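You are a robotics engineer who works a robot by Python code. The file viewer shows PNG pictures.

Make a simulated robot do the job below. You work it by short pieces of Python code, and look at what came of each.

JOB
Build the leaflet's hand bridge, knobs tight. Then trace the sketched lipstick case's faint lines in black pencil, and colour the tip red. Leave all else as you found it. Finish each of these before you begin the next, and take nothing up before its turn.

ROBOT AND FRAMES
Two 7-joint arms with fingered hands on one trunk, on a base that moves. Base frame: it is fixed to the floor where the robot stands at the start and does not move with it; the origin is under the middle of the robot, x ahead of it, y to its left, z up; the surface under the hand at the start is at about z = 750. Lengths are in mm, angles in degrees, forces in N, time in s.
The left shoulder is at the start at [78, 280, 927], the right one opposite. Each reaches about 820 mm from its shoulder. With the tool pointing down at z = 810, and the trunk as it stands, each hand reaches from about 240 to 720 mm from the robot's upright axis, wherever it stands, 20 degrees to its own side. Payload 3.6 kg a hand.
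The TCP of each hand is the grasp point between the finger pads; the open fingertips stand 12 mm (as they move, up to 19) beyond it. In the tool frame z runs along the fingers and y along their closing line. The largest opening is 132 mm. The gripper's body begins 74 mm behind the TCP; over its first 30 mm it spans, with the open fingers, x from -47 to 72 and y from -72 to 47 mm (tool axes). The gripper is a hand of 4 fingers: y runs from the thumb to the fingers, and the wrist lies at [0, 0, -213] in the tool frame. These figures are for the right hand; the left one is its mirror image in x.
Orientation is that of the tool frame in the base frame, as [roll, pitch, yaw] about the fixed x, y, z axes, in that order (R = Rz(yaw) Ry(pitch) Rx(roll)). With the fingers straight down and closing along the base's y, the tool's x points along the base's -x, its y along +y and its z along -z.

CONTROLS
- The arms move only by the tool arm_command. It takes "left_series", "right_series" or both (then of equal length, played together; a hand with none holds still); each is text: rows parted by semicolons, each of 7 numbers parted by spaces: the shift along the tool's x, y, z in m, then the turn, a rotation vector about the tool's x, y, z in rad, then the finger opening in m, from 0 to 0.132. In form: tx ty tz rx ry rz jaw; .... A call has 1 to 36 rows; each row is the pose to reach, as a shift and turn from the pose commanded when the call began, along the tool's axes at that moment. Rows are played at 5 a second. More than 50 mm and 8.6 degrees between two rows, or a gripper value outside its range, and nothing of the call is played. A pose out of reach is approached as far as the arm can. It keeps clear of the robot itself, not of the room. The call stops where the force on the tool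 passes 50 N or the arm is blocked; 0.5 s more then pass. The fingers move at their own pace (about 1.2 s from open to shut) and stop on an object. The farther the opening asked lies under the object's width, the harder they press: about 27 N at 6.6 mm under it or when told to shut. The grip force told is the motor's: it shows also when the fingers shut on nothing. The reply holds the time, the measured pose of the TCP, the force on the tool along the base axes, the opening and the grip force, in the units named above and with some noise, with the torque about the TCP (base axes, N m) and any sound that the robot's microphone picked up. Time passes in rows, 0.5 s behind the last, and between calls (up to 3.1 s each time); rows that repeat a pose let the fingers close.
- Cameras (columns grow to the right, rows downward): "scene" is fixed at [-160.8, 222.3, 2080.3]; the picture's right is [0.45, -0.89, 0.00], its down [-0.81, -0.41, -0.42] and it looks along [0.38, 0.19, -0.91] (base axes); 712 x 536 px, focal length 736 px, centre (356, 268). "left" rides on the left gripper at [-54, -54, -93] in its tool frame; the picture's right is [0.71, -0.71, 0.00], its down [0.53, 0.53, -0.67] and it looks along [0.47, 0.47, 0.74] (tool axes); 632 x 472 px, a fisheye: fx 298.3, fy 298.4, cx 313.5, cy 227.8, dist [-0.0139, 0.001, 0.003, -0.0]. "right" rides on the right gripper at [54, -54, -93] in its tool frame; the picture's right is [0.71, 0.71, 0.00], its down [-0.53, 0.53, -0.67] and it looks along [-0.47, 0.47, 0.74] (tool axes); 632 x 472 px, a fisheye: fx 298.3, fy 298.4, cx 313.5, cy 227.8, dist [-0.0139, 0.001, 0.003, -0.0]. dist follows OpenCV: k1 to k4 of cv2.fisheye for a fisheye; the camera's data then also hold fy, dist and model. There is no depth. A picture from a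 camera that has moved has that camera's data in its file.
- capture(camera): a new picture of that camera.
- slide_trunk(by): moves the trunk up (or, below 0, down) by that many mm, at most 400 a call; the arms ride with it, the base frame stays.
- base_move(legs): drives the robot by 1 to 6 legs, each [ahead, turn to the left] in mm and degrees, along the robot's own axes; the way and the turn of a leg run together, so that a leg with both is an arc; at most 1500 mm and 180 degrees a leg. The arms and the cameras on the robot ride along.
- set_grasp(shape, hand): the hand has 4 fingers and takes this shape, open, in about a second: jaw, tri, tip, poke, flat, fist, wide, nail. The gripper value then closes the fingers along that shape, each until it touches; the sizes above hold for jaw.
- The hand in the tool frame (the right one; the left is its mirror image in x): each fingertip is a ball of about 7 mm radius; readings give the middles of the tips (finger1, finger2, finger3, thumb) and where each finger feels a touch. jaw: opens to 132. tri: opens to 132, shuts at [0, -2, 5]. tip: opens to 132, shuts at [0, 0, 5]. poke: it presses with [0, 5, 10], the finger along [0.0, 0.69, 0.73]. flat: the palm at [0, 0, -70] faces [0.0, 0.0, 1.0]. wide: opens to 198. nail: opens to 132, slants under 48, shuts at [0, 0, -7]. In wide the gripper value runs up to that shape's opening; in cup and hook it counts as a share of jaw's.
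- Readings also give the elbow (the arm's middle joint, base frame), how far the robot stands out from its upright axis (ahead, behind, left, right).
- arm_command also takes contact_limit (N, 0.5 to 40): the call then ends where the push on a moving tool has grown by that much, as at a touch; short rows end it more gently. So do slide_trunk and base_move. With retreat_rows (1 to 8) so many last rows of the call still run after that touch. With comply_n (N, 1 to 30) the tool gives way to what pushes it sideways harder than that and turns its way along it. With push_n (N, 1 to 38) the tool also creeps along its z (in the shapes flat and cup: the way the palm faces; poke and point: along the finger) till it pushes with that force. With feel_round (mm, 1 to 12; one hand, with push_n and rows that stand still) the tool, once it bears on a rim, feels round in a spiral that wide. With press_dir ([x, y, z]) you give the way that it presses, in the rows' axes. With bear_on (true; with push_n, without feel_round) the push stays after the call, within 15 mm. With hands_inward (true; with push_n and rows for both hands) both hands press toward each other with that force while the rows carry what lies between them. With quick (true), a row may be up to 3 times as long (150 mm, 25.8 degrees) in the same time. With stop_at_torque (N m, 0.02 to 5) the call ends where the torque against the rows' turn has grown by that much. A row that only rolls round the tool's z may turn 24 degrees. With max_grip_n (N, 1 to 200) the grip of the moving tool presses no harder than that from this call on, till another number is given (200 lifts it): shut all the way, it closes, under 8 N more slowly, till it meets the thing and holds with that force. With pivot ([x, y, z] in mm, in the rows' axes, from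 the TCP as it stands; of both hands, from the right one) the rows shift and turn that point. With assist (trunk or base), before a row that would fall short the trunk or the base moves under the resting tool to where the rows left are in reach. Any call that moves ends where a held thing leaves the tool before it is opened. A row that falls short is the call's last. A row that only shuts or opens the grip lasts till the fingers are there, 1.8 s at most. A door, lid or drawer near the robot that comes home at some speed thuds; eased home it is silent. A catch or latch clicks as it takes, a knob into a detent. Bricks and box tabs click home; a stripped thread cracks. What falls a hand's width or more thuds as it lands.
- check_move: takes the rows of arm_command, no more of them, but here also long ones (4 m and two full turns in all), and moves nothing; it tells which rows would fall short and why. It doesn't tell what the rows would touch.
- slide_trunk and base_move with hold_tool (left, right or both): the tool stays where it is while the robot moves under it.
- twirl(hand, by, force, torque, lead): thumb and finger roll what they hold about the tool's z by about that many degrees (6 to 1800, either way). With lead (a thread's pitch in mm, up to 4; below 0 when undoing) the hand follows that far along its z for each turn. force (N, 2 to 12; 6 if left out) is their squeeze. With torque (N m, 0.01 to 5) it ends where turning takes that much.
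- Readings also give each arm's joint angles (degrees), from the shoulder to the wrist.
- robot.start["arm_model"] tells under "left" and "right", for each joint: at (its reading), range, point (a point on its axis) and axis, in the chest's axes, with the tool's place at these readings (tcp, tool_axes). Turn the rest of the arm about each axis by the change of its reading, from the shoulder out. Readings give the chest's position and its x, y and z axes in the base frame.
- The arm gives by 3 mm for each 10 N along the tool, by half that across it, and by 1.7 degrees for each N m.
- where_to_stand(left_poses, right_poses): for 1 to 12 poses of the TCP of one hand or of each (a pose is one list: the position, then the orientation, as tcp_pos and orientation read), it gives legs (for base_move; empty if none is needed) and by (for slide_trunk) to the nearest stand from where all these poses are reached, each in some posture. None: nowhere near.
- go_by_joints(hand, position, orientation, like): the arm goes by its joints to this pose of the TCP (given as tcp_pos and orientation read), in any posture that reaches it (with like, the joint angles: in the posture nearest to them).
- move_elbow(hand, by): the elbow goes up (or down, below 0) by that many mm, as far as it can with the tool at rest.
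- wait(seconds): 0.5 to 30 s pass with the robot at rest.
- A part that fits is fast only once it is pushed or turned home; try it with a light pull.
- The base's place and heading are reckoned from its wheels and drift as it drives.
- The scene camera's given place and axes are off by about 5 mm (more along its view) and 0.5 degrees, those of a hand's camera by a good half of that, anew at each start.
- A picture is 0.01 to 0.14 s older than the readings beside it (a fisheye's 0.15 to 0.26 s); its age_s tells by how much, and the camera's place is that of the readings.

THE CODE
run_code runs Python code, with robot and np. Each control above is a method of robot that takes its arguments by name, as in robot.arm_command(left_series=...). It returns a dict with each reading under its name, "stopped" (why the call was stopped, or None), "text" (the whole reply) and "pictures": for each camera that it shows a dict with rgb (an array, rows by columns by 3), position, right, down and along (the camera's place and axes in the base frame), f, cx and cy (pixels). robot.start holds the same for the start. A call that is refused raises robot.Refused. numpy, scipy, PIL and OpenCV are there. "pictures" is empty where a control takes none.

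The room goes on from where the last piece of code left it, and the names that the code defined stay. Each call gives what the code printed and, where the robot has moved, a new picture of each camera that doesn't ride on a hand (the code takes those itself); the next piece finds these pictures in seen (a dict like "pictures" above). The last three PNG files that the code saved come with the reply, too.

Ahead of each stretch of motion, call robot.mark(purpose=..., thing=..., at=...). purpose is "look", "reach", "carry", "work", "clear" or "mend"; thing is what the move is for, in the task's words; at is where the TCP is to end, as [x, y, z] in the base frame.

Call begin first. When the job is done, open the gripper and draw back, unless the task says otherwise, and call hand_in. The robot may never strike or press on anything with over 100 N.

Request:
begin()

```text
The code runs in /workdir/runs/start0.
clock: 0.0
left_tcp_pos: [347.0, 379.6, 902.0]
left_orientation: [180.0, -0.2, 180.0]
left_ft_force: [-0.2, 0.5, 0.1]
left_moment: [0.0, 0.02, -0.01]
left_gripper_width: 132.2
left_gripper_force: 0.0
left_shape: jaw
left_fingertips: [[-72.8, -0.2, 4.5], [0.0, 73.0, 5.2], [73.1, -0.3, 4.9], [0.5, -72.9, 5.6]]
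left_joint angles: [60.2, 92.8, -11.2, 121.8, 116.8, -115.0, 144.3]
left_elbow: [171.3, 571.7, 985.7]
right_tcp_pos: [353.4, 32.4, 901.4]
right_orientation: [-180.0, 0.0, 179.9]
right_ft_force: [0.5, 0.2, -0.6]
right_moment: [0.0, 0.02, 0.02]
right_gripper_width: 131.9
right_gripper_force: 0.0
right_shape: jaw
right_fingertips: [[71.8, 0.6, 5.2], [0.2, 72.1, 5.4], [-71.8, -0.1, 5.2], [0.3, -72.6, 4.6]]
right_joint angles: [108.2, 18.4, -47.3, 96.1, 100.5, -114.7, 14.2]
right_elbow: [388.3, -224.5, 993.3]
trunk travel left (down, up): [-200.0, 476.0]
robot x, y, heading: [-0.1, -0.2, 0.1]
stands out: [448.0, 250.0, 640.0, 345.0]
chest position: [39.3, -0.1, 922.3]
chest axes: [[0.982, 0.0, -0.1889], [0.0, 1.0, -0.0001], [0.1889, 0.0001, 0.982]]
at 0 s; pictures: scene
```

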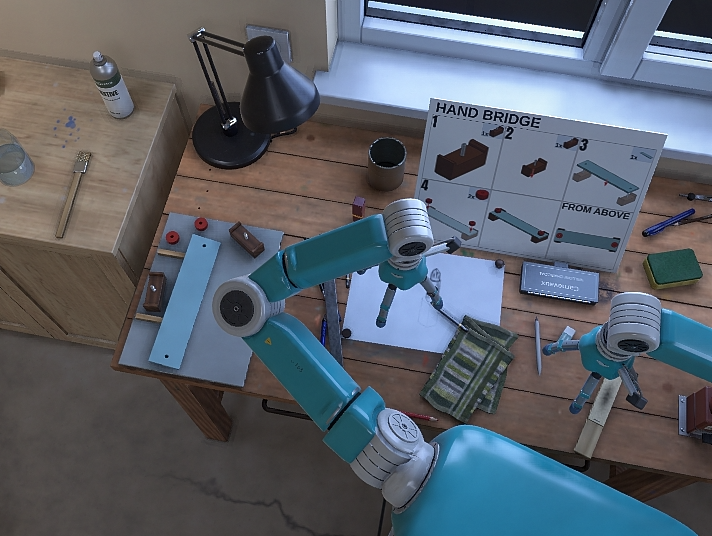

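```python
from PIL import Image
import cv2, json
print({k:(v if k not in('pictures',) else list(v)) for k,v in robot.start.items() if k!='text'})
P={}
for c in ['scene','left','right']:
    r=robot.capture(camera=c)
    P[c]=r['pictures'][c]
    print(c,{k:v for k,v in P[c].items() if k!='rgb'})
def save(name,rgb,box=None,s=1):
    im=Image.fromarray(rgb)
    if box: im=im.crop(box)
    im=im.resize((int(im.width*s),int(im.height*s)),Image.LANCZOS); im.save(name)
save('a.png',P['scene']['rgb'],(400,80,690,290),4)
save('l.png',P['left']['rgb'],None,2)
save('r.png',P['right']['rgb'],None,2)
```

```text
{'stopped': None, 'clock': 0.0, 'left_tcp_pos': [347.0, 379.6, 902.0], 'left_orientation': [180.0, -0.2, 180.0], 'left_ft_force': [-0.2, 0.5, 0.1], 'left_moment': [0.0, 0.02, -0.01], 'left_gripper_width': 132.2, 'left_gripper_force': 0.0, 'left_shape': 'jaw', 'left_fingertips': [[-72.8, -0.2, 4.5], [0.0, 73.0, 5.2], [73.1, -0.3, 4.9], [0.5, -72.9, 5.6]], 'left_joint angles': [60.2, 92.8, -11.2, 121.8, 116.8, -115.0, 144.3], 'left_elbow': [171.3, 571.7, 985.7], 'right_tcp_pos': [353.4, 32.4, 901.4], 'right_orientation': [-180.0, 0.0, 179.9], 'right_ft_force': [0.5, 0.2, -0.6], 'right_moment': [0.0, 0.02, 0.02], 'right_gripper_width': 131.9, 'right_gripper_force': 0.0, 'right_shape': 'jaw', 'right_fingertips': [[71.8, 0.6, 5.2], [0.2, 72.1, 5.4], [-71.8, -0.1, 5.2], [0.3, -72.6, 4.6]], 'right_joint angles': [108.2, 18.4, -47.3, 96.1, 100.5, -114.7, 14.2], 'right_elbow': [388.3, -224.5, 993.3], 'trunk travel left (down, up)': [-200.0, 476.0], 'robot x, y, heading': [-0.1, -0.2, 0.1], 'stands out': [448.0, 250.0, 640.0, 345.0], 'chest position': [39.3, -0.1, 922.3], 'chest axes': [[0.982, 0.0, -0.1889], [0.0, 1.0, -0.0001], [0.1889, 0.0001, 0.982]], 'pictures': ['scene', 'right',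 'left'], 'arm_model': {'left': {'at': [60.19, 92.85, -11.18, 121.77, 116.84, -115.01, 144.3], 'range': [[-66.0, 170.0], [-23.0, 147.0], [-147.0, 147.0], [2.0, 144.0], [-164.0, 164.0], [-115.0, 115.0], [-172.0, 172.0]], 'point': [[18.8, 214.5, 1.4], [36.3, 279.6, 11.0], [56.4, 369.6, 26.9], [122.2, 571.8, 84.5], [178.0, 523.7, 147.0], [264.1, 379.6, 247.9], [274.5, 379.6, 193.9]], 'axis': [[0.0003, -0.9553, -0.2956], [0.4964, -0.2565, 0.8294], [-0.2148, -0.962, -0.1689], [0.729, -0.0428, -0.6832], [-0.4395, 0.7359, -0.515], [-0.7974, -0.5836, -0.1534], [-0.1889, 0.0, 0.982]], 'slides': [False, False, False, False, False, False, False], 'tcp': [304.3, 379.6, 38.8], 'tool_axes': [[-0.982, -0.0001, -0.1889], [-0.0001, 1.0, 0.0], [0.1889, 0.0, -0.982]]}, 'right': {'at': [108.16, 18.37, -47.3, 96.1, 100.46, -114.71, 14.22], 'range': [[-66.0, 170.0], [-23.0, 147.0], [-147.0, 147.0], [2.0, 144.0], [-164.0, 164.0], [-115.0, 115.0], [-172.0, 172.0]], 'point': [[18.9, -214.6, 1.3], [37.9, -274.9, 26.5], [126.8, -268.1, 55.1], [328.5, -226.3, 133.4], [328.0, -140.2, 177.4], [269.8, 32.3, 249.5], [280.2, 32.3, 195.5]], 'axis': [[-0.0003, -0.9554, 0.2955], [0.3126, -0.2807, -0.9075], [0.9497, 0.0723, 0.3048], [-0.2433, -0.4427, 0.863], [-0.2972, 0.881, 0.3681], [0.9521, 0.2445, 0.1834], [0.1892, -0.0003, -0.9819]], 'slides': [False, False, False, False, False, False, False], 'tcp': [310.1, 32.3, 40.5], 'tool_axes': [[-0.9819, 0.0011, -0.1892], [0.0011, 1.0, -0.0001], [0.1892, -0.0003, -0.9819]]}}}
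scene {'position': array([-160.8,  222.3, 2080.3]), 'right': array([ 0.4488, -0.8936,  0.    ]), 'down': array([-0.8106, -0.4072, -0.4209]), 'along': array([ 0.3761,  0.1889, -0.9071]), 'f': 736.3, 'cx': 356.0, 'cy': 268.0, 'age_s': 0.117}
left {'position': array([401.2, 325.3, 993.8]), 'right': array([-7.090e-01, -7.052e-01,  1.000e-04]), 'down': array([-0.5244,  0.5273,  0.6686]), 'along': array([-0.4716,  0.474 , -0.7436]), 'f': 298.3, 'cx': 313.5, 'cy': 227.8, 'fy': 298.4, 'dist': array([-0.0139,  0.001 ,  0.003 , -0.    ]), 'model': 'fisheye', 'age_s': 0.161}
right {'position': array([298.9, -21.3, 995.4]), 'right': array([-0.7062,  0.708 , -0.0009]), 'down': array([0.5262, 0.5257, 0.6684]), 'along': array([ 0.4737,  0.4716, -0.7438]), 'f': 298.3, 'cx': 313.5, 'cy': 227.8, 'fy': 298.4, 'dist': array([-0.0139,  0.001 ,  0.003 , -0.    ]), 'model': 'fisheye', 'age_s': 0.212}
at 0 s; pictures: a.png, l.png, r.png
```

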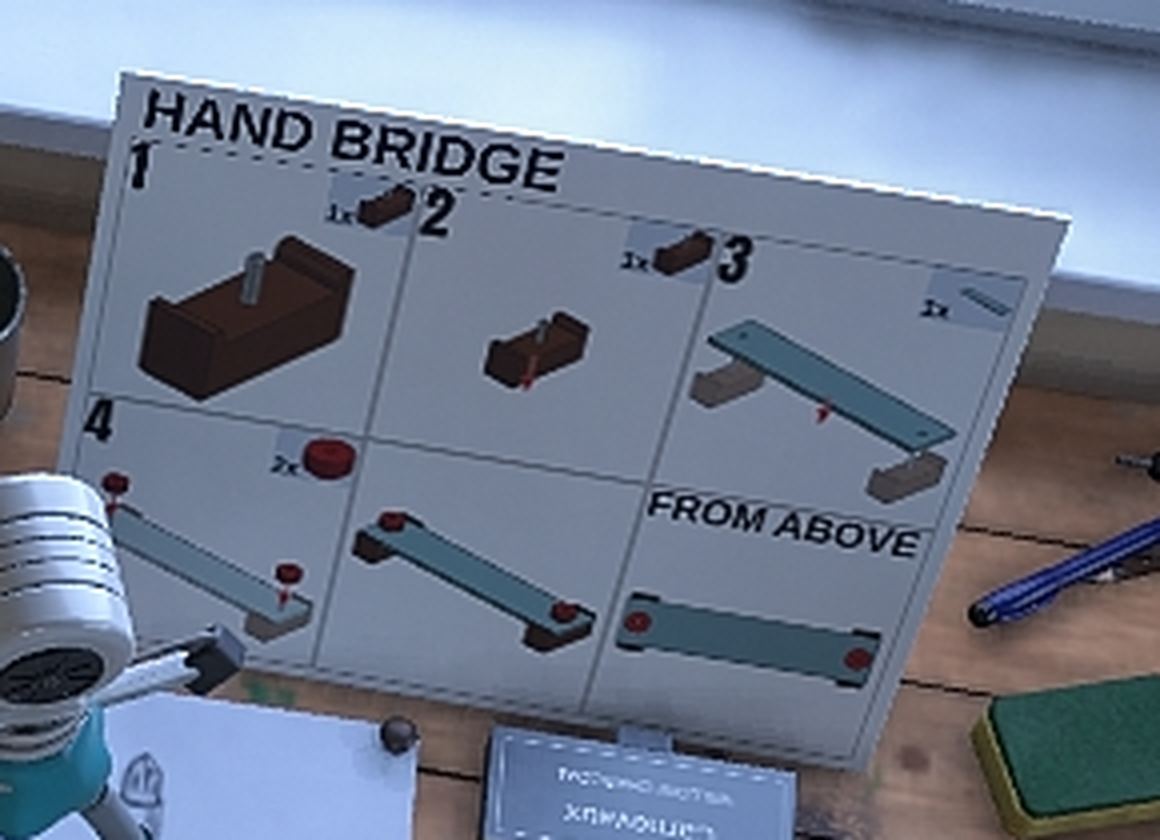

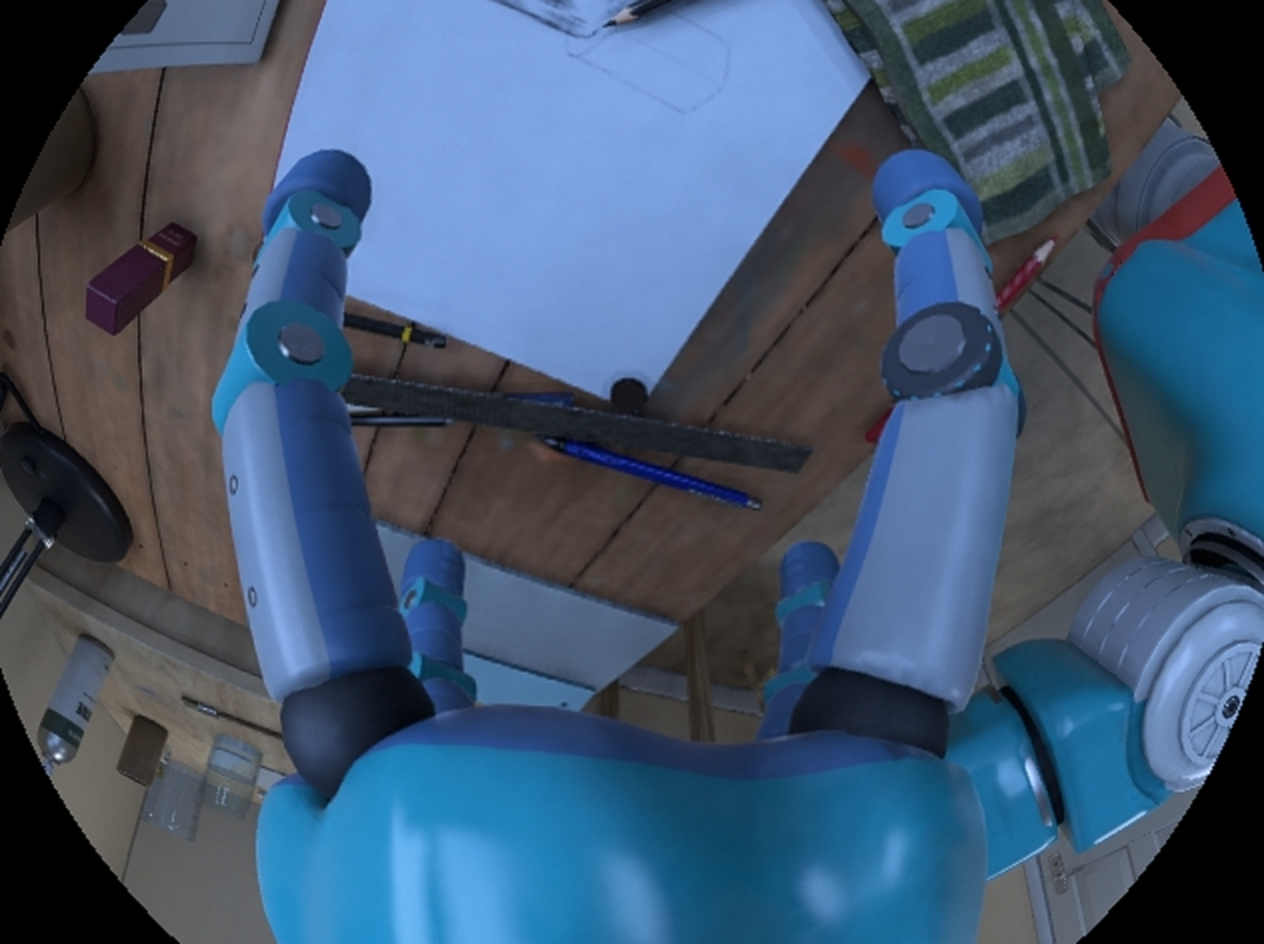

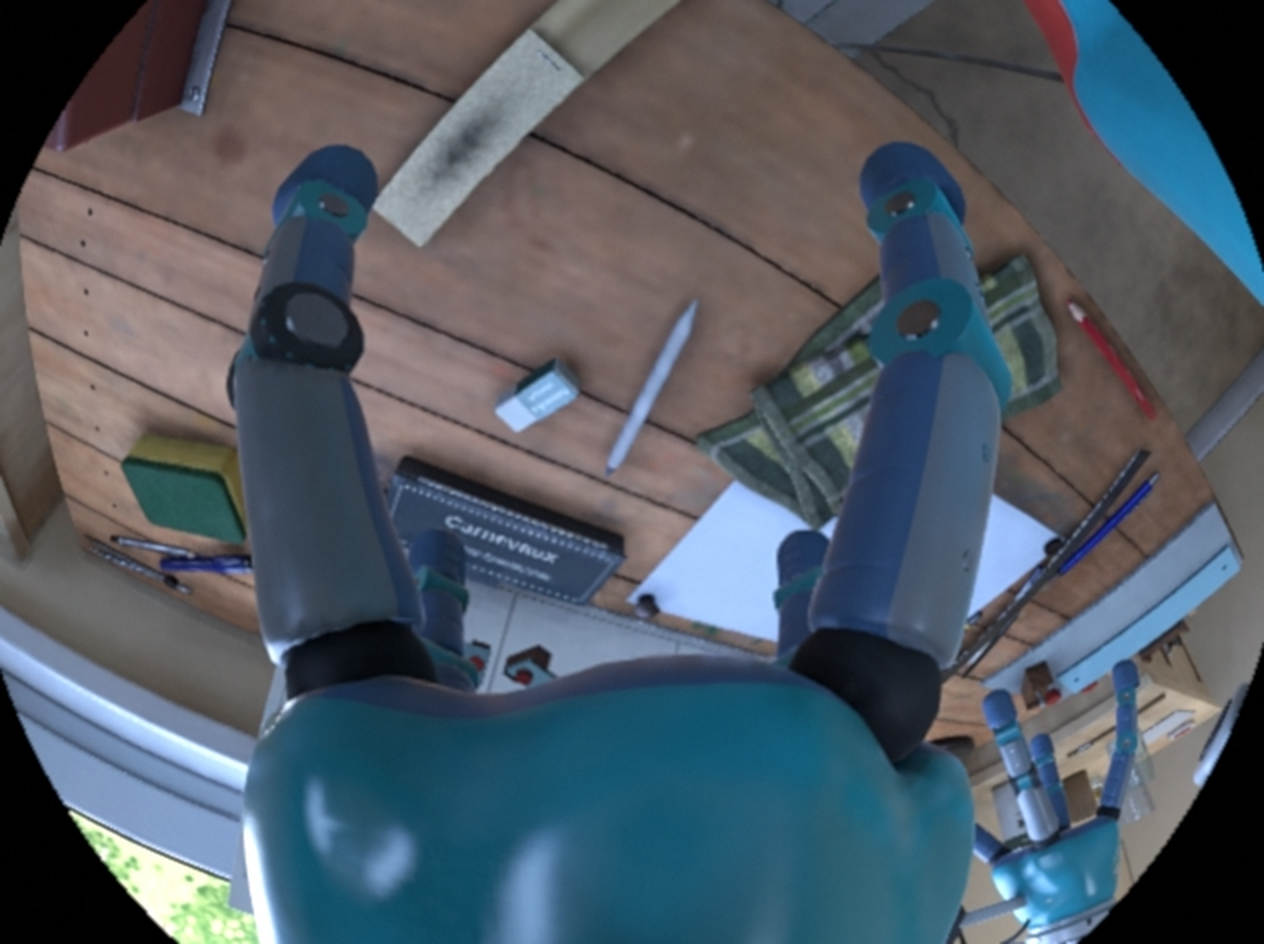

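```python
def ray(p,u,v):
    x=(u-p['cx'])/p['f']; y=(v-p['cy'])/p.get('fy',p['f'])
    if p.get('model')=='fisheye':
        td=np.hypot(x,y); k=p['dist']; t=td
        for i in range(10):
            t=td/(1+k[0]*t**2+k[1]*t**4+k[2]*t**6+k[3]*t**8)
        s=np.sin(t)/max(td,1e-9)
        d=np.array([x*s,y*s,np.cos(t)])
    else: d=np.array([x,y,1.])
    w=d[0]*np.array(p['right'])+d[1]*np.array(p['down'])+d[2]*np.array(p['along'])
    return w/np.linalg.norm(w)
def px2w(p,u,v,z):
    d=ray(p,u,v); o=np.array(p['position']); return o+d*(z-o[2])/d[2]
def proj(p,X):
    X=np.asarray(X,float); D=X-np.array(p['position'])
    x=D@np.array(p['right']); y=D@np.array(p['down']); z=D@np.array(p['along'])
    if p.get('model')=='fisheye':
        r=np.hypot(x,y); t=np.arctan2(r,z); k=p['dist']
        td=t*(1+k[0]*t**2+k[1]*t**4+k[2]*t**6+k[3]*t**8); s=td/np.maximum(r,1e-9)
        return np.stack([p['cx']+p['f']*x*s,p['cy']+p['fy']*y*s],-1)
    return np.stack([p['cx']+p['f']*x/z,p['cy']+p['f']*y/z],-1)
from PIL import ImageDraw
def ortho(p,x0,x1,y0,y1,z,s,name=None,grid=50,rgb=None,gain=1):
    # top view: up = +x, left = +y
    xs=x1-(np.arange(int((x1-x0)*s))+.5)/s; ys=y1-(np.arange(int((y1-y0)*s))+.5)/s
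    Y,X=np.meshgrid(ys,xs); W=np.stack([X,Y,np.full_like(X,z)],-1)
    uv=proj(p,W).astype(np.float32)
    im=cv2.remap(p['rgb'] if rgb is None else rgb,uv[...,0],uv[...,1],cv2.INTER_CUBIC)
    if gain!=1: im=np.clip(im.astype(float)*gain,0,255).astype(np.uint8)
    if name:
        I=Image.fromarray(im); d=ImageDraw.Draw(I)
        if grid:
            for x in np.arange(np.ceil(x0/grid)*grid,x1,grid):
                d.line([(0,(x1-x)*s),(12,(x1-x)*s)],fill='yellow'); d.text((14,(x1-x)*s-5),str(int(x)),fill='yellow')
                for y in np.arange(np.ceil(y0/grid)*grid,y1,grid):
                    a,b=(y1-y)*s,(x1-x)*s; d.line([(a-3,b),(a+3,b)],fill='yellow'); d.line([(a,b-3),(a,b+3)],fill='yellow')
            for y in np.arange(np.ceil(y0/grid)*grid,y1,grid):
                d.text(((y1-y)*s-8,2),str(int(y)),fill='yellow')
        I.save(name)
    return im
# average several scene frames to cut noise
def avg(c,n=6):
    ps=[robot.capture(camera=c)['pictures'][c] for i in range(n)]
    p=dict(ps[-1]); p['rgb']=np.mean([q['rgb'] for q in ps],0).round().astype(np.uint8); 
    for k in ['position','right','down','along']: p[k]=np.mean([q[k] for q in ps],0)
    return p
S0=avg('scene',8)
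save('a.png',S0['rgb'],(110,190,310,400),5)
save('b.png',S0['rgb'],(310,180,570,440),4)
ortho(S0,-50,850,-300,1100,750,1,'c.png',100)
```

```text
at 0 s; pictures: a.png, b.png, c.png
```

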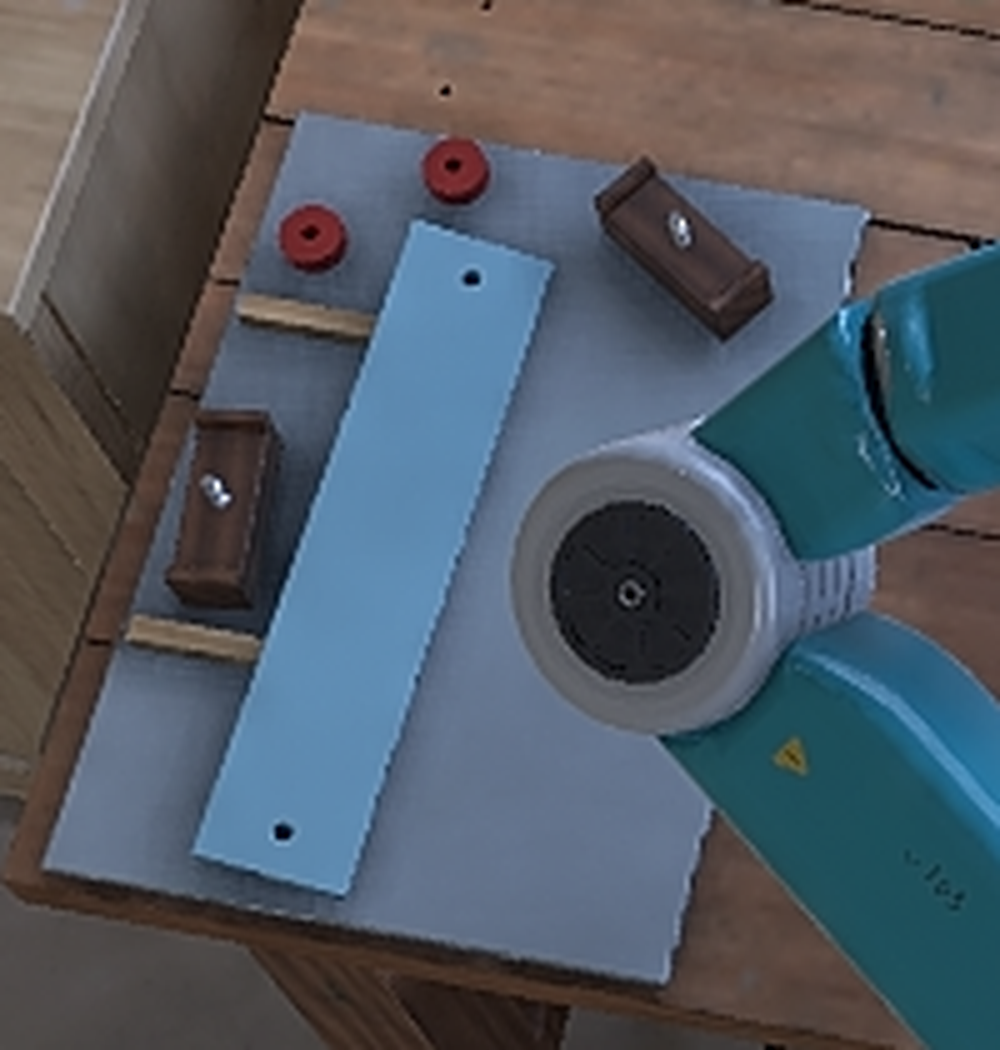

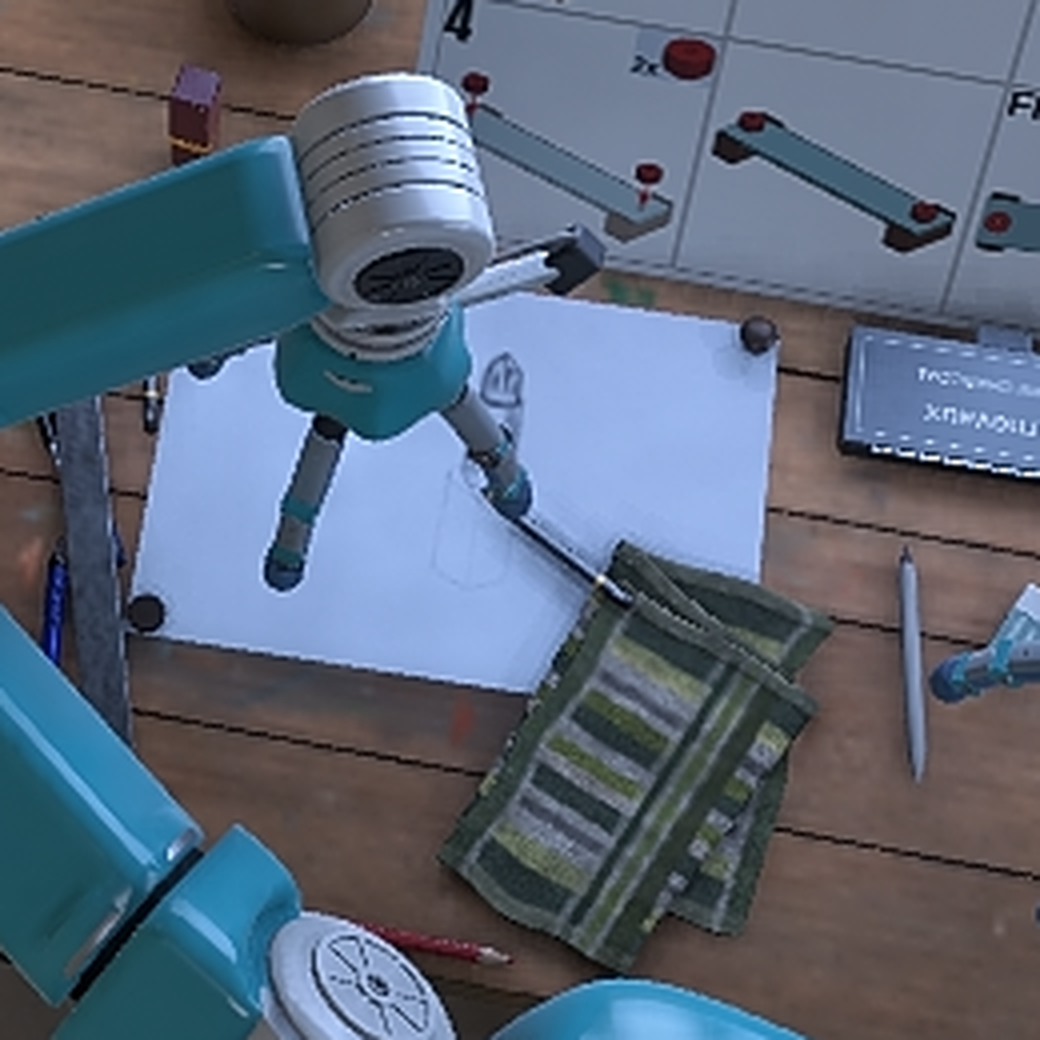

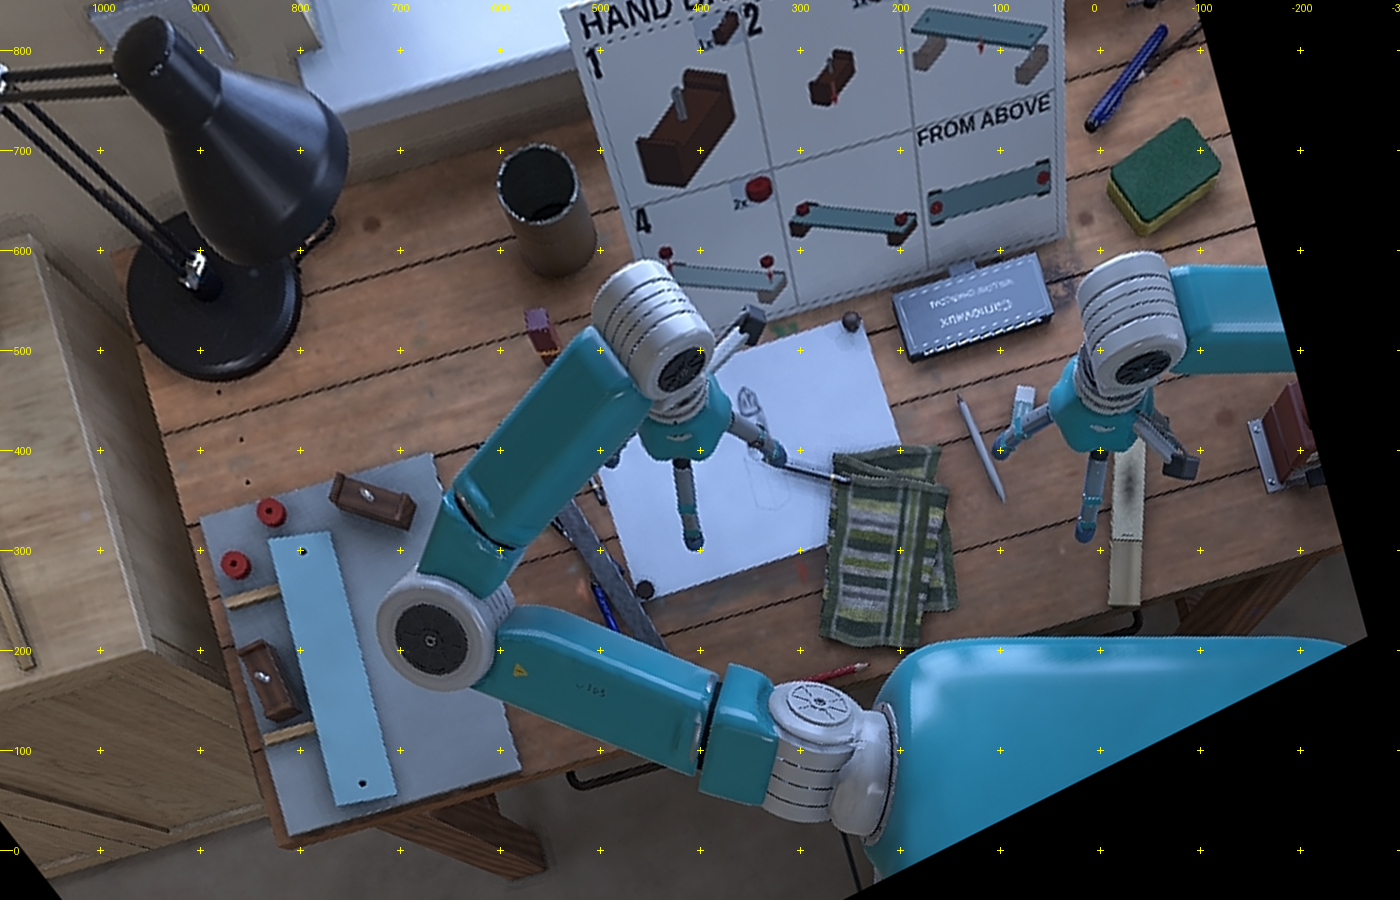

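```python
L0=avg('left',6); R0=avg('right',6)
def zoom(p,box,s,name,gain=1,step=10,pts=None):
    rgb=p['rgb'] if isinstance(p,dict) else p
    im=Image.fromarray(np.clip(rgb.astype(float)*gain,0,255).astype(np.uint8)).crop(box)
    im=im.resize((int(im.width*s),int(im.height*s)),Image.BICUBIC); d=ImageDraw.Draw(im)
    for u in range(-(-box[0]//step)*step,box[2],step):
        a=(u-box[0]+.5)*s; d.line([(a,0),(a,6)],fill='yellow'); d.text((a-8,8),str(u),fill='yellow')
    for v in range(-(-box[1]//step)*step,box[3],step):
        b=(v-box[1]+.5)*s; d.line([(0,b),(6,b)],fill='yellow'); d.text((8,b-5),str(v),fill='yellow')
    if pts is not None:
        for q in np.atleast_2d(pts):
            a=(q[0]-box[0]+.5)*s; b=(q[1]-box[1]+.5)*s
            d.ellipse([a-1.5,b-1.5,a+1.5,b+1.5],fill=(0,255,0))
    im.save(name)
zoom(L0,(0,160,200,440),4,'a.png',1.8,20)
zoom(S0,(0,0,340,280),3.5,'b.png',1.3,20)
zoom(R0,(440,200,632,472),4,'c.png',1.4,20)
```

```text
at 0 s; pictures: a.png, b.png, c.png
```

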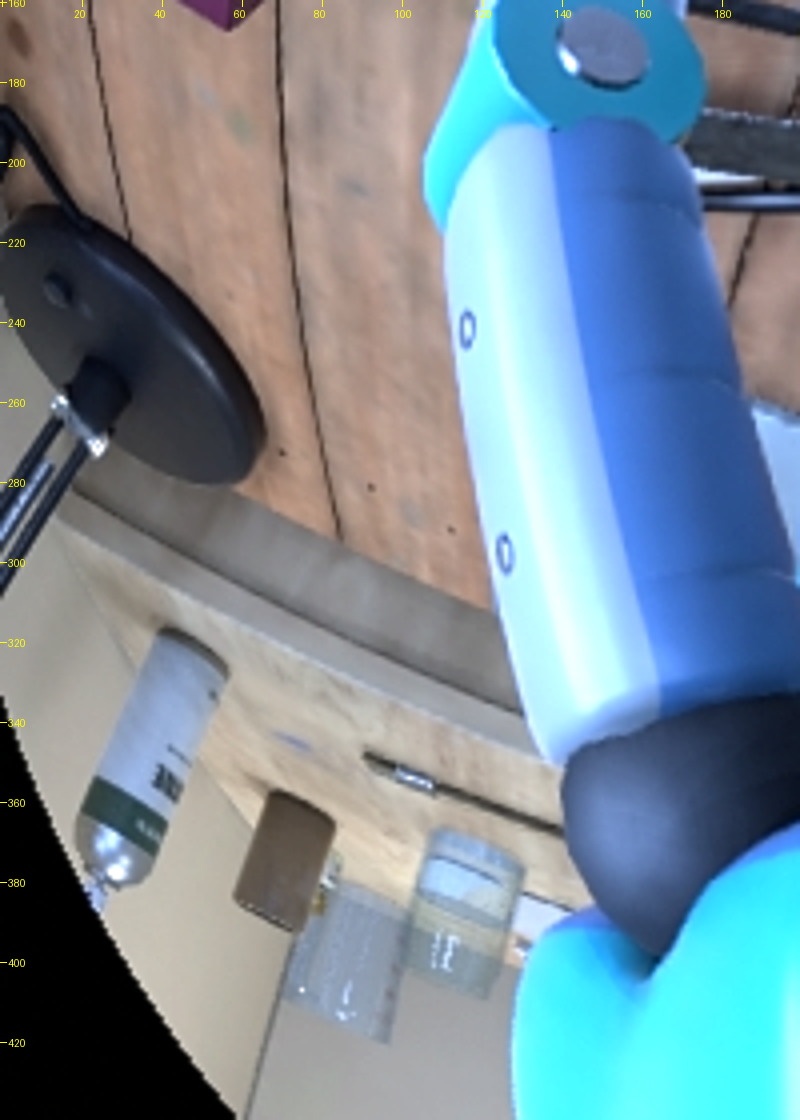

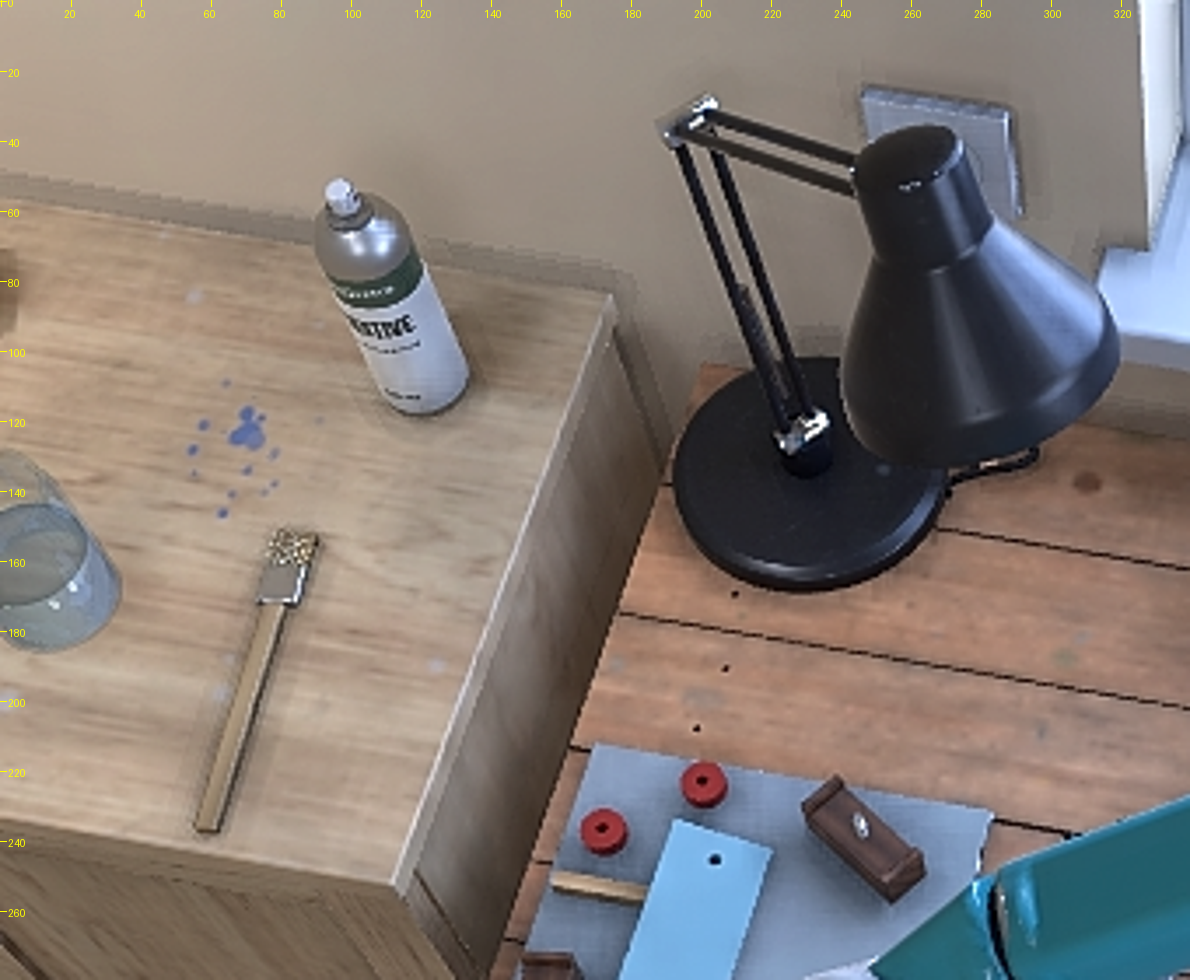

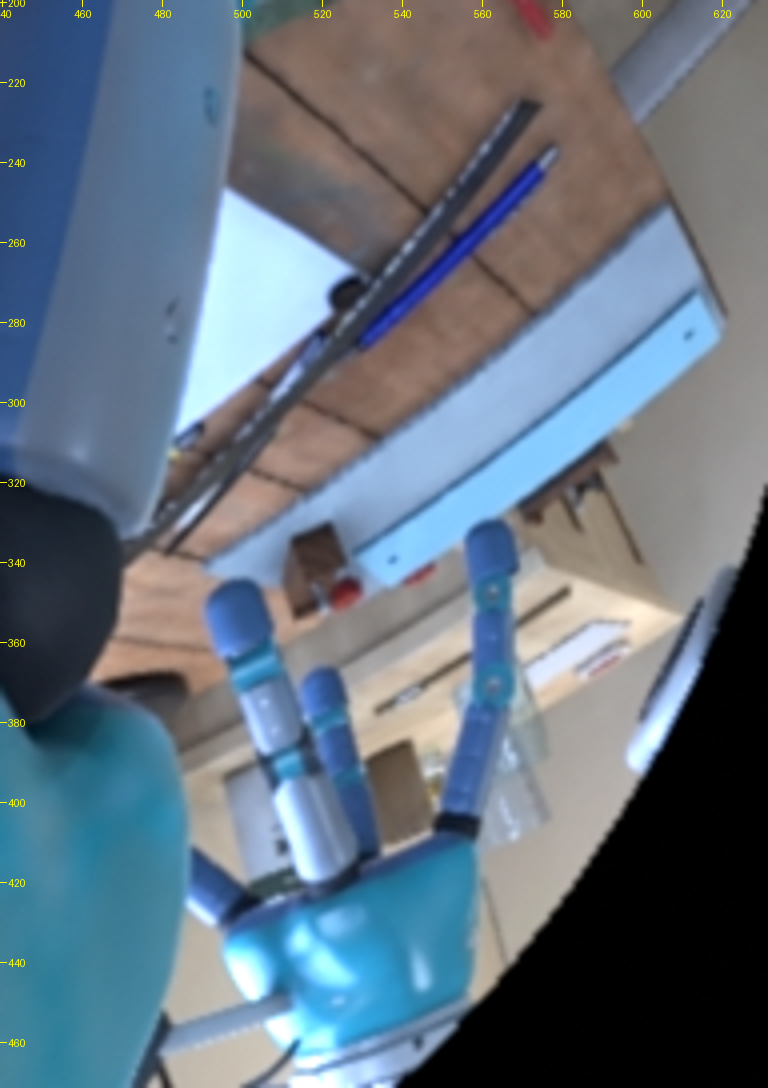

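```python
def tri(*obs):
    A=np.zeros((3,3)); b=np.zeros(3); rs=[]
    for p,u,v in obs:
        d=ray(p,u,v); M=np.eye(3)-np.outer(d,d); A+=M; b+=M@np.array(p['position']); rs.append((M,np.array(p['position'])))
    X=np.linalg.solve(A,b)
    return X.round(1),[round(float(np.linalg.norm(M@(X-o))),1) for M,o in rs]
np.set_printoptions(suppress=True,precision=2,linewidth=160)
print('brush head',tri((S0,84,153),(L0,90,348),(R0,533,377)))
print('brush end',tri((S0,58,236),(R0,582,347)))
print('bottle top',tri((S0,96,54),(L0,22,384)))
print('lamp foot',tri((S0,229,122),(L0,19,266)))
print('nail',tri((S0,209,169),(L0,70,272.5)),tri((S0,206,190),(L0,92,281)),tri((S0,198,207.5),(L0,112,291.5)))
print('hole far',tri((S0,203.6,245),(R0,537.3,339)),'hole near',tri((S0,166.2,355.8),(R0,611.3,283)))
print('mat corner',tri((S0,243,386),(R0,606.5,251),(L0,340,312)))
print('pin',tri((S0,346.2,332.8),(L0,314,197),(R0,526,273)))
print('paper corner',tri((S0,344,338),(L0,322,205)))
print('lipstick',tri((S0,359,200),(L0,51,153)))
# lamp lower arm : plane from left cam through rod pixels, intersect with scene ray of elbow
for (a,b,s) in [((14,262),(0,286),(202,30)),((23,271),(0,305),(192,38))]:
    n=np.cross(ray(L0,*a),ray(L0,*b)); d=ray(S0,*s); t=n@(L0['position']-S0['position'])/(n@d); print('elbow',S0['position']+t*d)
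for z in (950,1000,1050,1100,1150,1200): print(z,'shade top',px2w(S0,259,45,z),'rim centre',px2w(S0,279,100,z),'rim near',px2w(S0,270,132,z))
print('cab corner',[px2w(S0,112,252,z) for z in (850,900)],[px2w(S0,174,84,z) for z in (850,900)])
print('desk corners',px2w(S0,112,367,750),px2w(S0,200,104,750),px2w(S0,711,472,750))
```

```text
brush head (array([ 373.3, 1120.8,  790.7]), [16.5, 8.3, 9.3])
brush end (array([ 178.2, 1045. ,  797.9]), [7.5, 7.5])
bottle top (array([ 499.1, 1115.8,  957.5]), [10.0, 10.0])
lamp foot (array([570.6, 888.7, 786.9]), [8.7, 8.7])
nail (array([476.1, 894. , 732.1]), [9.1, 9.1]) (array([427.7, 873.1, 731.2]), [8.3, 8.3]) (array([383.4, 866.4, 730.9]), [8.2, 8.2])
hole far (array([304.3, 795. , 761. ]), [9.3, 9.3]) hole near (array([ 72.3, 737.1, 760. ]), [7.7, 7.7])
mat corner (array([ 88.3, 582. , 745.1]), [6.4, 7.3, 1.3])
pin (array([271.2, 456.8, 742.6]), [8.3, 2.1, 8.7])
paper corner (array([254.1, 457.8, 735.6]), [1.7, 1.7])
lipstick (array([512.8, 550.1, 803.5]), [6.9, 6.9])
elbow [ 596.8   928.63 1007.  ]
elbow [600.7  963.35 964.52]
950 shade top [654.68 845.64 950.  ] rim centre [555.68 745.26 950.  ] rim near [484.38 724.5  950.  ]
1000 shade top [ 618.61  818.07 1000.  ] rim centre [ 523.98  722.13 1000.  ] rim near [ 455.84  702.28 1000.  ]
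1050 shade top [ 582.53  790.49 1050.  ] rim centre [ 492.29  699.   1050.  ] rim near [ 427.3   680.07 1050.  ]
1100 shade top [ 546.46  762.92 1100.  ] rim centre [ 460.59  675.86 1100.  ] rim near [ 398.76  657.85 1100.  ]
1150 shade top [ 510.39  735.34 1150.  ] rim centre [ 428.9   652.73 1150.  ] rim near [ 370.22  635.63 1150.  ]
1200 shade top [ 474.31  707.77 1200.  ] rim centre [ 397.21  629.59 1200.  ] rim near [ 341.68  613.42 1200.  ]
cab corner [array([174.86, 898.97, 850.  ]), array([161.22, 871.47, 900.  ])] [array([ 556.79, 1007.1 ,  850.  ]), array([527.63, 975.21, 900.  ])]
desk corners [  2.62 816.26 750.  ] [594.12 989.26 750.  ] [ 317.28 -238.7   750.  ]
at 0 s; pictures: none, as the robot has not moved
```

```python
from scipy.spatial.transform import Rotation as Rot
def Rof(o): return Rot.from_euler('xyz',o,degrees=True).as_matrix()
def snap(c,n=4):
    rs=[robot.capture(camera=c) for i in range(n)]
    ps=[r['pictures'][c] for r in rs]
    p=dict(ps[-1]); p['rgb']=np.mean([q['rgb'] for q in ps],0).round().astype(np.uint8)
    for k in ['position','right','down','along']: p[k]=np.mean([q[k] for q in ps],0)
    p['cam']=c; p['raw']={k:p[k].copy() for k in ['position','right','down','along']}
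    p['rs']=[{k:v for k,v in r.items() if k!='pictures'} for r in rs]
    return p
r=robot.capture(camera='left'); print(r.keys()); print(r['text'])
t=snap('left',6)
for q in t['rs']: print(q.get('left_tcp_pos'),q.get('left_orientation'),q.get('left_fingertips'))
for i in range(4):
    q=robot.capture(camera='left')['pictures']['left']; print(q['position'],np.round(q['along'],4).tolist())
zoom(S0,(340,240,520,350),6,'a.png',1.2,10)
zoom(S0,(520,250,700,460),5,'b.png',1.2,10)
zoom(R0,(170,90,430,330),4.5,'c.png',1.2,10)
```

```text
dict_keys(['stopped', 'text', 'taken', 'pictures'])
taken
None None None
None None None
None None None
None None None
None None None
None None None
[401.2 325.3 993.8] [-0.4716, 0.474, -0.7436]
[401.2 325.3 993.8] [-0.4716, 0.474, -0.7436]
[401.2 325.3 993.8] [-0.4716, 0.474, -0.7436]
[401.2 325.3 993.8] [-0.4716, 0.474, -0.7436]
at 0 s; pictures: a.png, b.png, c.png
```

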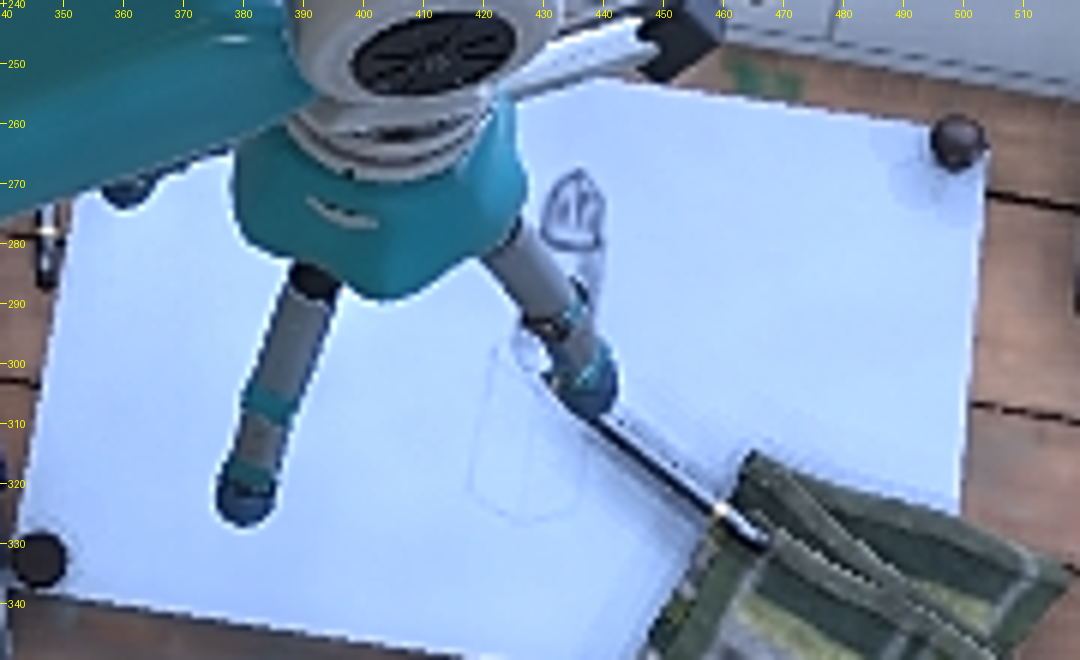

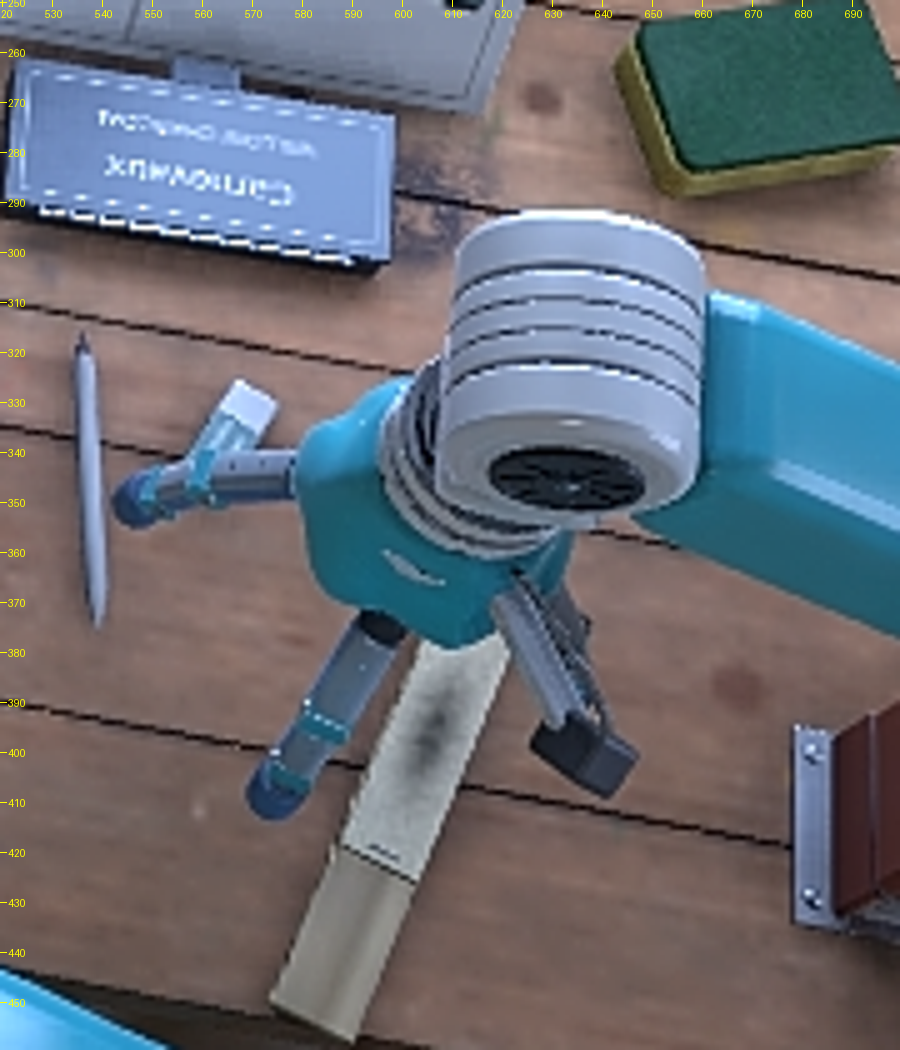

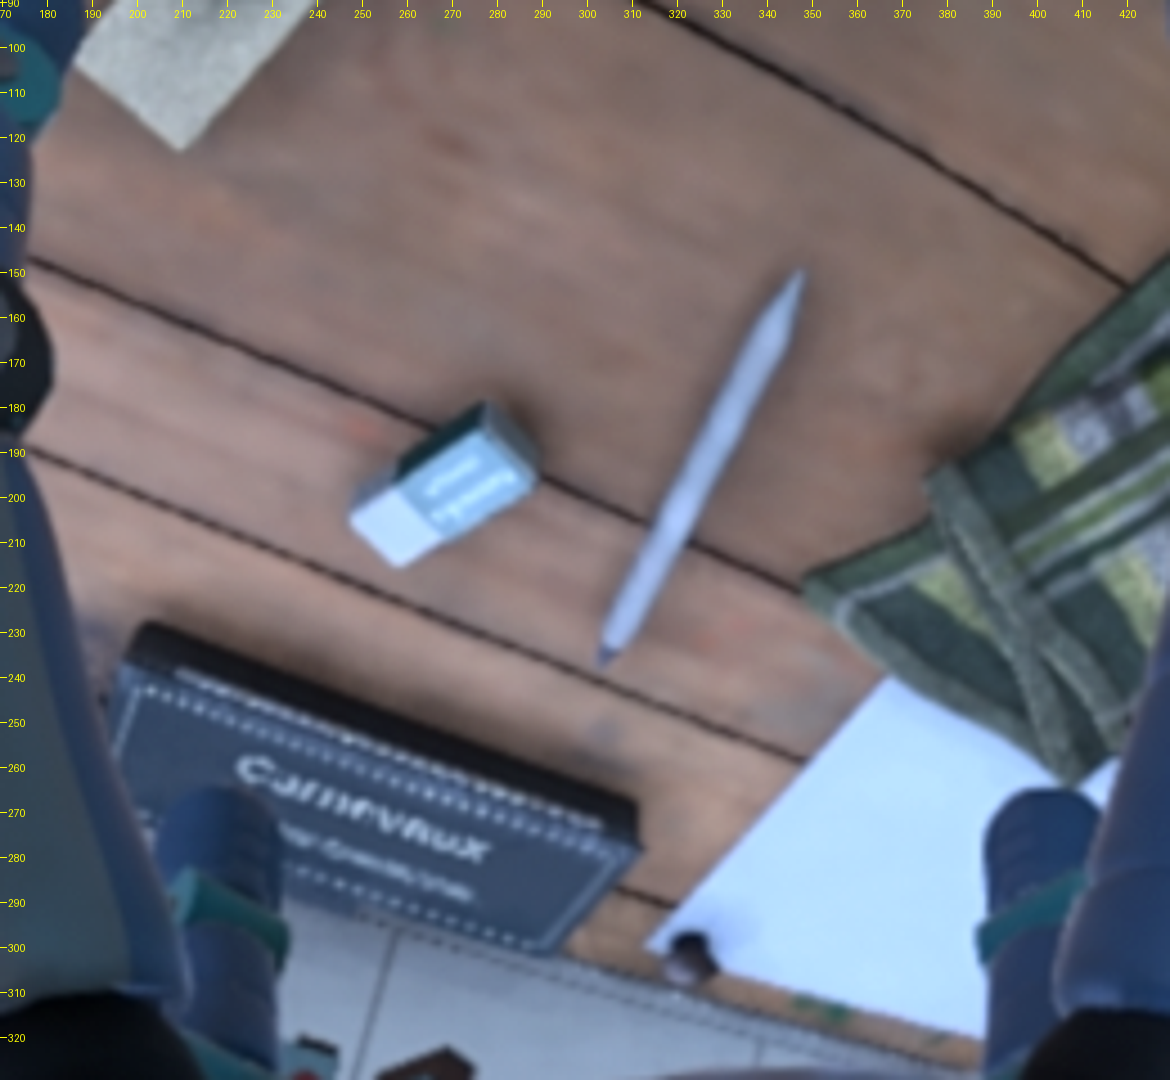

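```python
from scipy.optimize import least_squares
def snap(c,n=4):
    ps=[robot.capture(camera=c)['pictures'][c] for i in range(n)]
    p=dict(ps[-1]); p['rgb']=np.mean([q['rgb'] for q in ps],0).round().astype(np.uint8); p['cam']=c
    return p
def camR(p):
    M=np.stack([p['right'],p['down'],p['along']],1); U,_,Vt=np.linalg.svd(M); return U@Vt
def adj(p,d):
    # d: shift (3) and turn (3, rad) in the camera's own axes
    q=dict(p); M=camR(p); q['position']=np.array(p['position'])+M@d[:3]; M2=M@Rot.from_rotvec(d[3:6]).as_matrix()
    q['right'],q['down'],q['along']=M2.T; return q
st=robot.start
def tipsW(r,h): return np.array(r[h+'_tcp_pos'])+np.array(r[h+'_fingertips'])@Rof(r[h+'_orientation']).T
TL,TR=tipsW(st,'left'),tipsW(st,'right')
print(TL,proj(S0,TL),TR,proj(S0,TR),sep='\n')
for h,p in (('left',L0),('right',R0)):
    Rt=Rof(st[h+'_orientation']); print(h,Rt.T@(p['position']-np.array(st[h+'_tcp_pos'])),(Rt.T@camR(p)).round(4).tolist())
print(proj(L0,TL),proj(R0,TR))
known=[(TL[2],(380.2,322.5)),(TL[3],(437.5,305)),(TR[1],(546.5,350.5)),(TR[0],(574.2,409))]
shared=[[('S',209,169),('L',70,272.5)],[('S',206,190),('L',92,281)],[('S',198,207.5),('L',112,291.5)],
 [('S',243,386),('R',606.5,251),('L',340,312)],[('S',539.5,375),('R',347.8,149)],[('S',535.8,316),('R',303,237.5)],[('S',504.5,262),('R',313,299.5)],
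 [('S',203.6,245),('R',537.3,339)],[('S',166.2,355.8),('R',611.3,283)],[('S',346.2,332.8),('L',314,197),('R',526,273)],[('S',567,325.5),('R',258,215.3)],[('S',84,153),('L',90,348),('R',533,377)]]
flat=[0,1,2,4,5,6]
def res(x):
    C={'S':adj(S0,x[:6]),'L':adj(L0,x[6:12]),'R':adj(R0,x[12:18])}; X=x[19:].reshape(-1,3); r=[]
    for W,uv in known: r+=list((proj(C['S'],W)-uv)/1.0)
    for i,ob in enumerate(shared):
        for c,u,v in ob: r+=list((proj(C[c],X[i])-(u,v))/0.8)
    for i in flat: r.append((X[i,2]-x[18]-(3.5 if i in(4,5) else 0))/1)
    r+=list(x[:3]/[5,5,10])+list(x[3:6]/0.009)+list(x[6:9]/2.5)+list(x[9:12]/0.005)+list(x[12:15]/2.5)+list(x[15:18]/0.005)
    return np.array(r)
x0=np.r_[np.zeros(18),750,np.concatenate([px2w(S0,o[0][1],o[0][2],750) for o in shared])]
sol=least_squares(res,x0,loss='soft_l1'); x=sol.x
print(x[:19],np.degrees(x[3:6]),x[19:].reshape(-1,3),res(x).round(1))
SC=adj(S0,x[:6])
```

```text
[[419.78 379.4  897.25]
 [346.98 452.6  896.8 ]
 [273.88 379.3  897.36]
 [346.48 306.7  896.4 ]]
[[422.98 247.58]
 [368.44 263.92]
 [387.86 315.46]
 [443.53 298.32]]
[[281.6   33.13 896.2 ]
 [353.33 104.5  896.  ]
 [425.2   32.17 896.2 ]
 [352.97 -40.2  896.8 ]]
[[580.66 400.51]
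 [554.65 344.68]
 [609.25 326.97]
 [637.38 382.06]]
left [-53.88 -54.3  -91.99] [[0.709, 0.5267, 0.469], [-0.7052, 0.5273, 0.474], [0.0024, -0.6668, 0.7453]]
right [ 54.41 -53.8  -94.  ] [[0.7074, -0.5253, -0.4729], [0.7068, 0.5266, 0.4724], [0.0009, -0.6684, 0.7438]]
[[167.44  97.52]
 [221.03 283.12]
 [407.75 283.37]
 [459.86  97.38]] [[454.96  97.54]
 [404.56 278.68]
 [221.45 278.59]
 [169.33  95.05]]
[  2.64  -1.93   3.06   0.01   0.01   0.    -0.55  -0.59  -1.08  -0.    -0.    -0.01  -0.11   0.39  -0.04   0.     0.     0.   747.47] [0.45 0.45 0.18] [[ 480.93  878.01  747.5 ]
 [ 433.33  856.29  747.36]
 [ 390.07  849.15  747.29]
 [  99.06  572.07  752.92]
 [ 364.1    87.71  750.93]
 [ 473.18  135.53  750.98]
 [ 556.07  233.39  747.76]
 [ 312.85  784.68  767.28]
 [  83.33  726.01  766.73]
 [ 278.29  449.46  752.06]
 [ 477.89   75.51  758.6 ]
 [ 377.77 1106.34  797.79]] [ 0.6 -0.1 -1.   0.   1.3  0.6 -0.2 -2.  -0.1  0.1 -0.1 -0.1  0.1  0.2 -0.3  0.2  0.2  0.  -0.1  0.3  0.2  0.5 -0.2  0.1 -0.3  0.2  0.   0.4 -0.   0.2  0.
 -0.   0.  -0.  -0.6 -0.  -0.4 -0.3 -0.   0.1 -0.1  0.1 -0.   0.1 -0.1  0.1 -0.4 -0.2  0.1 -0.5  0.7  0.2  0.1 -0.1  0.  -0.   0.3 -1.5  1.   0.1  0.2 -0.6
  0.  -0.1 -0.2 -0.   0.   0.3  0.5 -0.4  0.3  0.9  0.9  0.4 -0.2 -0.2 -0.4 -0.1 -0.1 -1.6 -0.   0.2 -0.   0.3  0.1  0.1]
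at 0 s; pictures: none, as the robot has not moved
```

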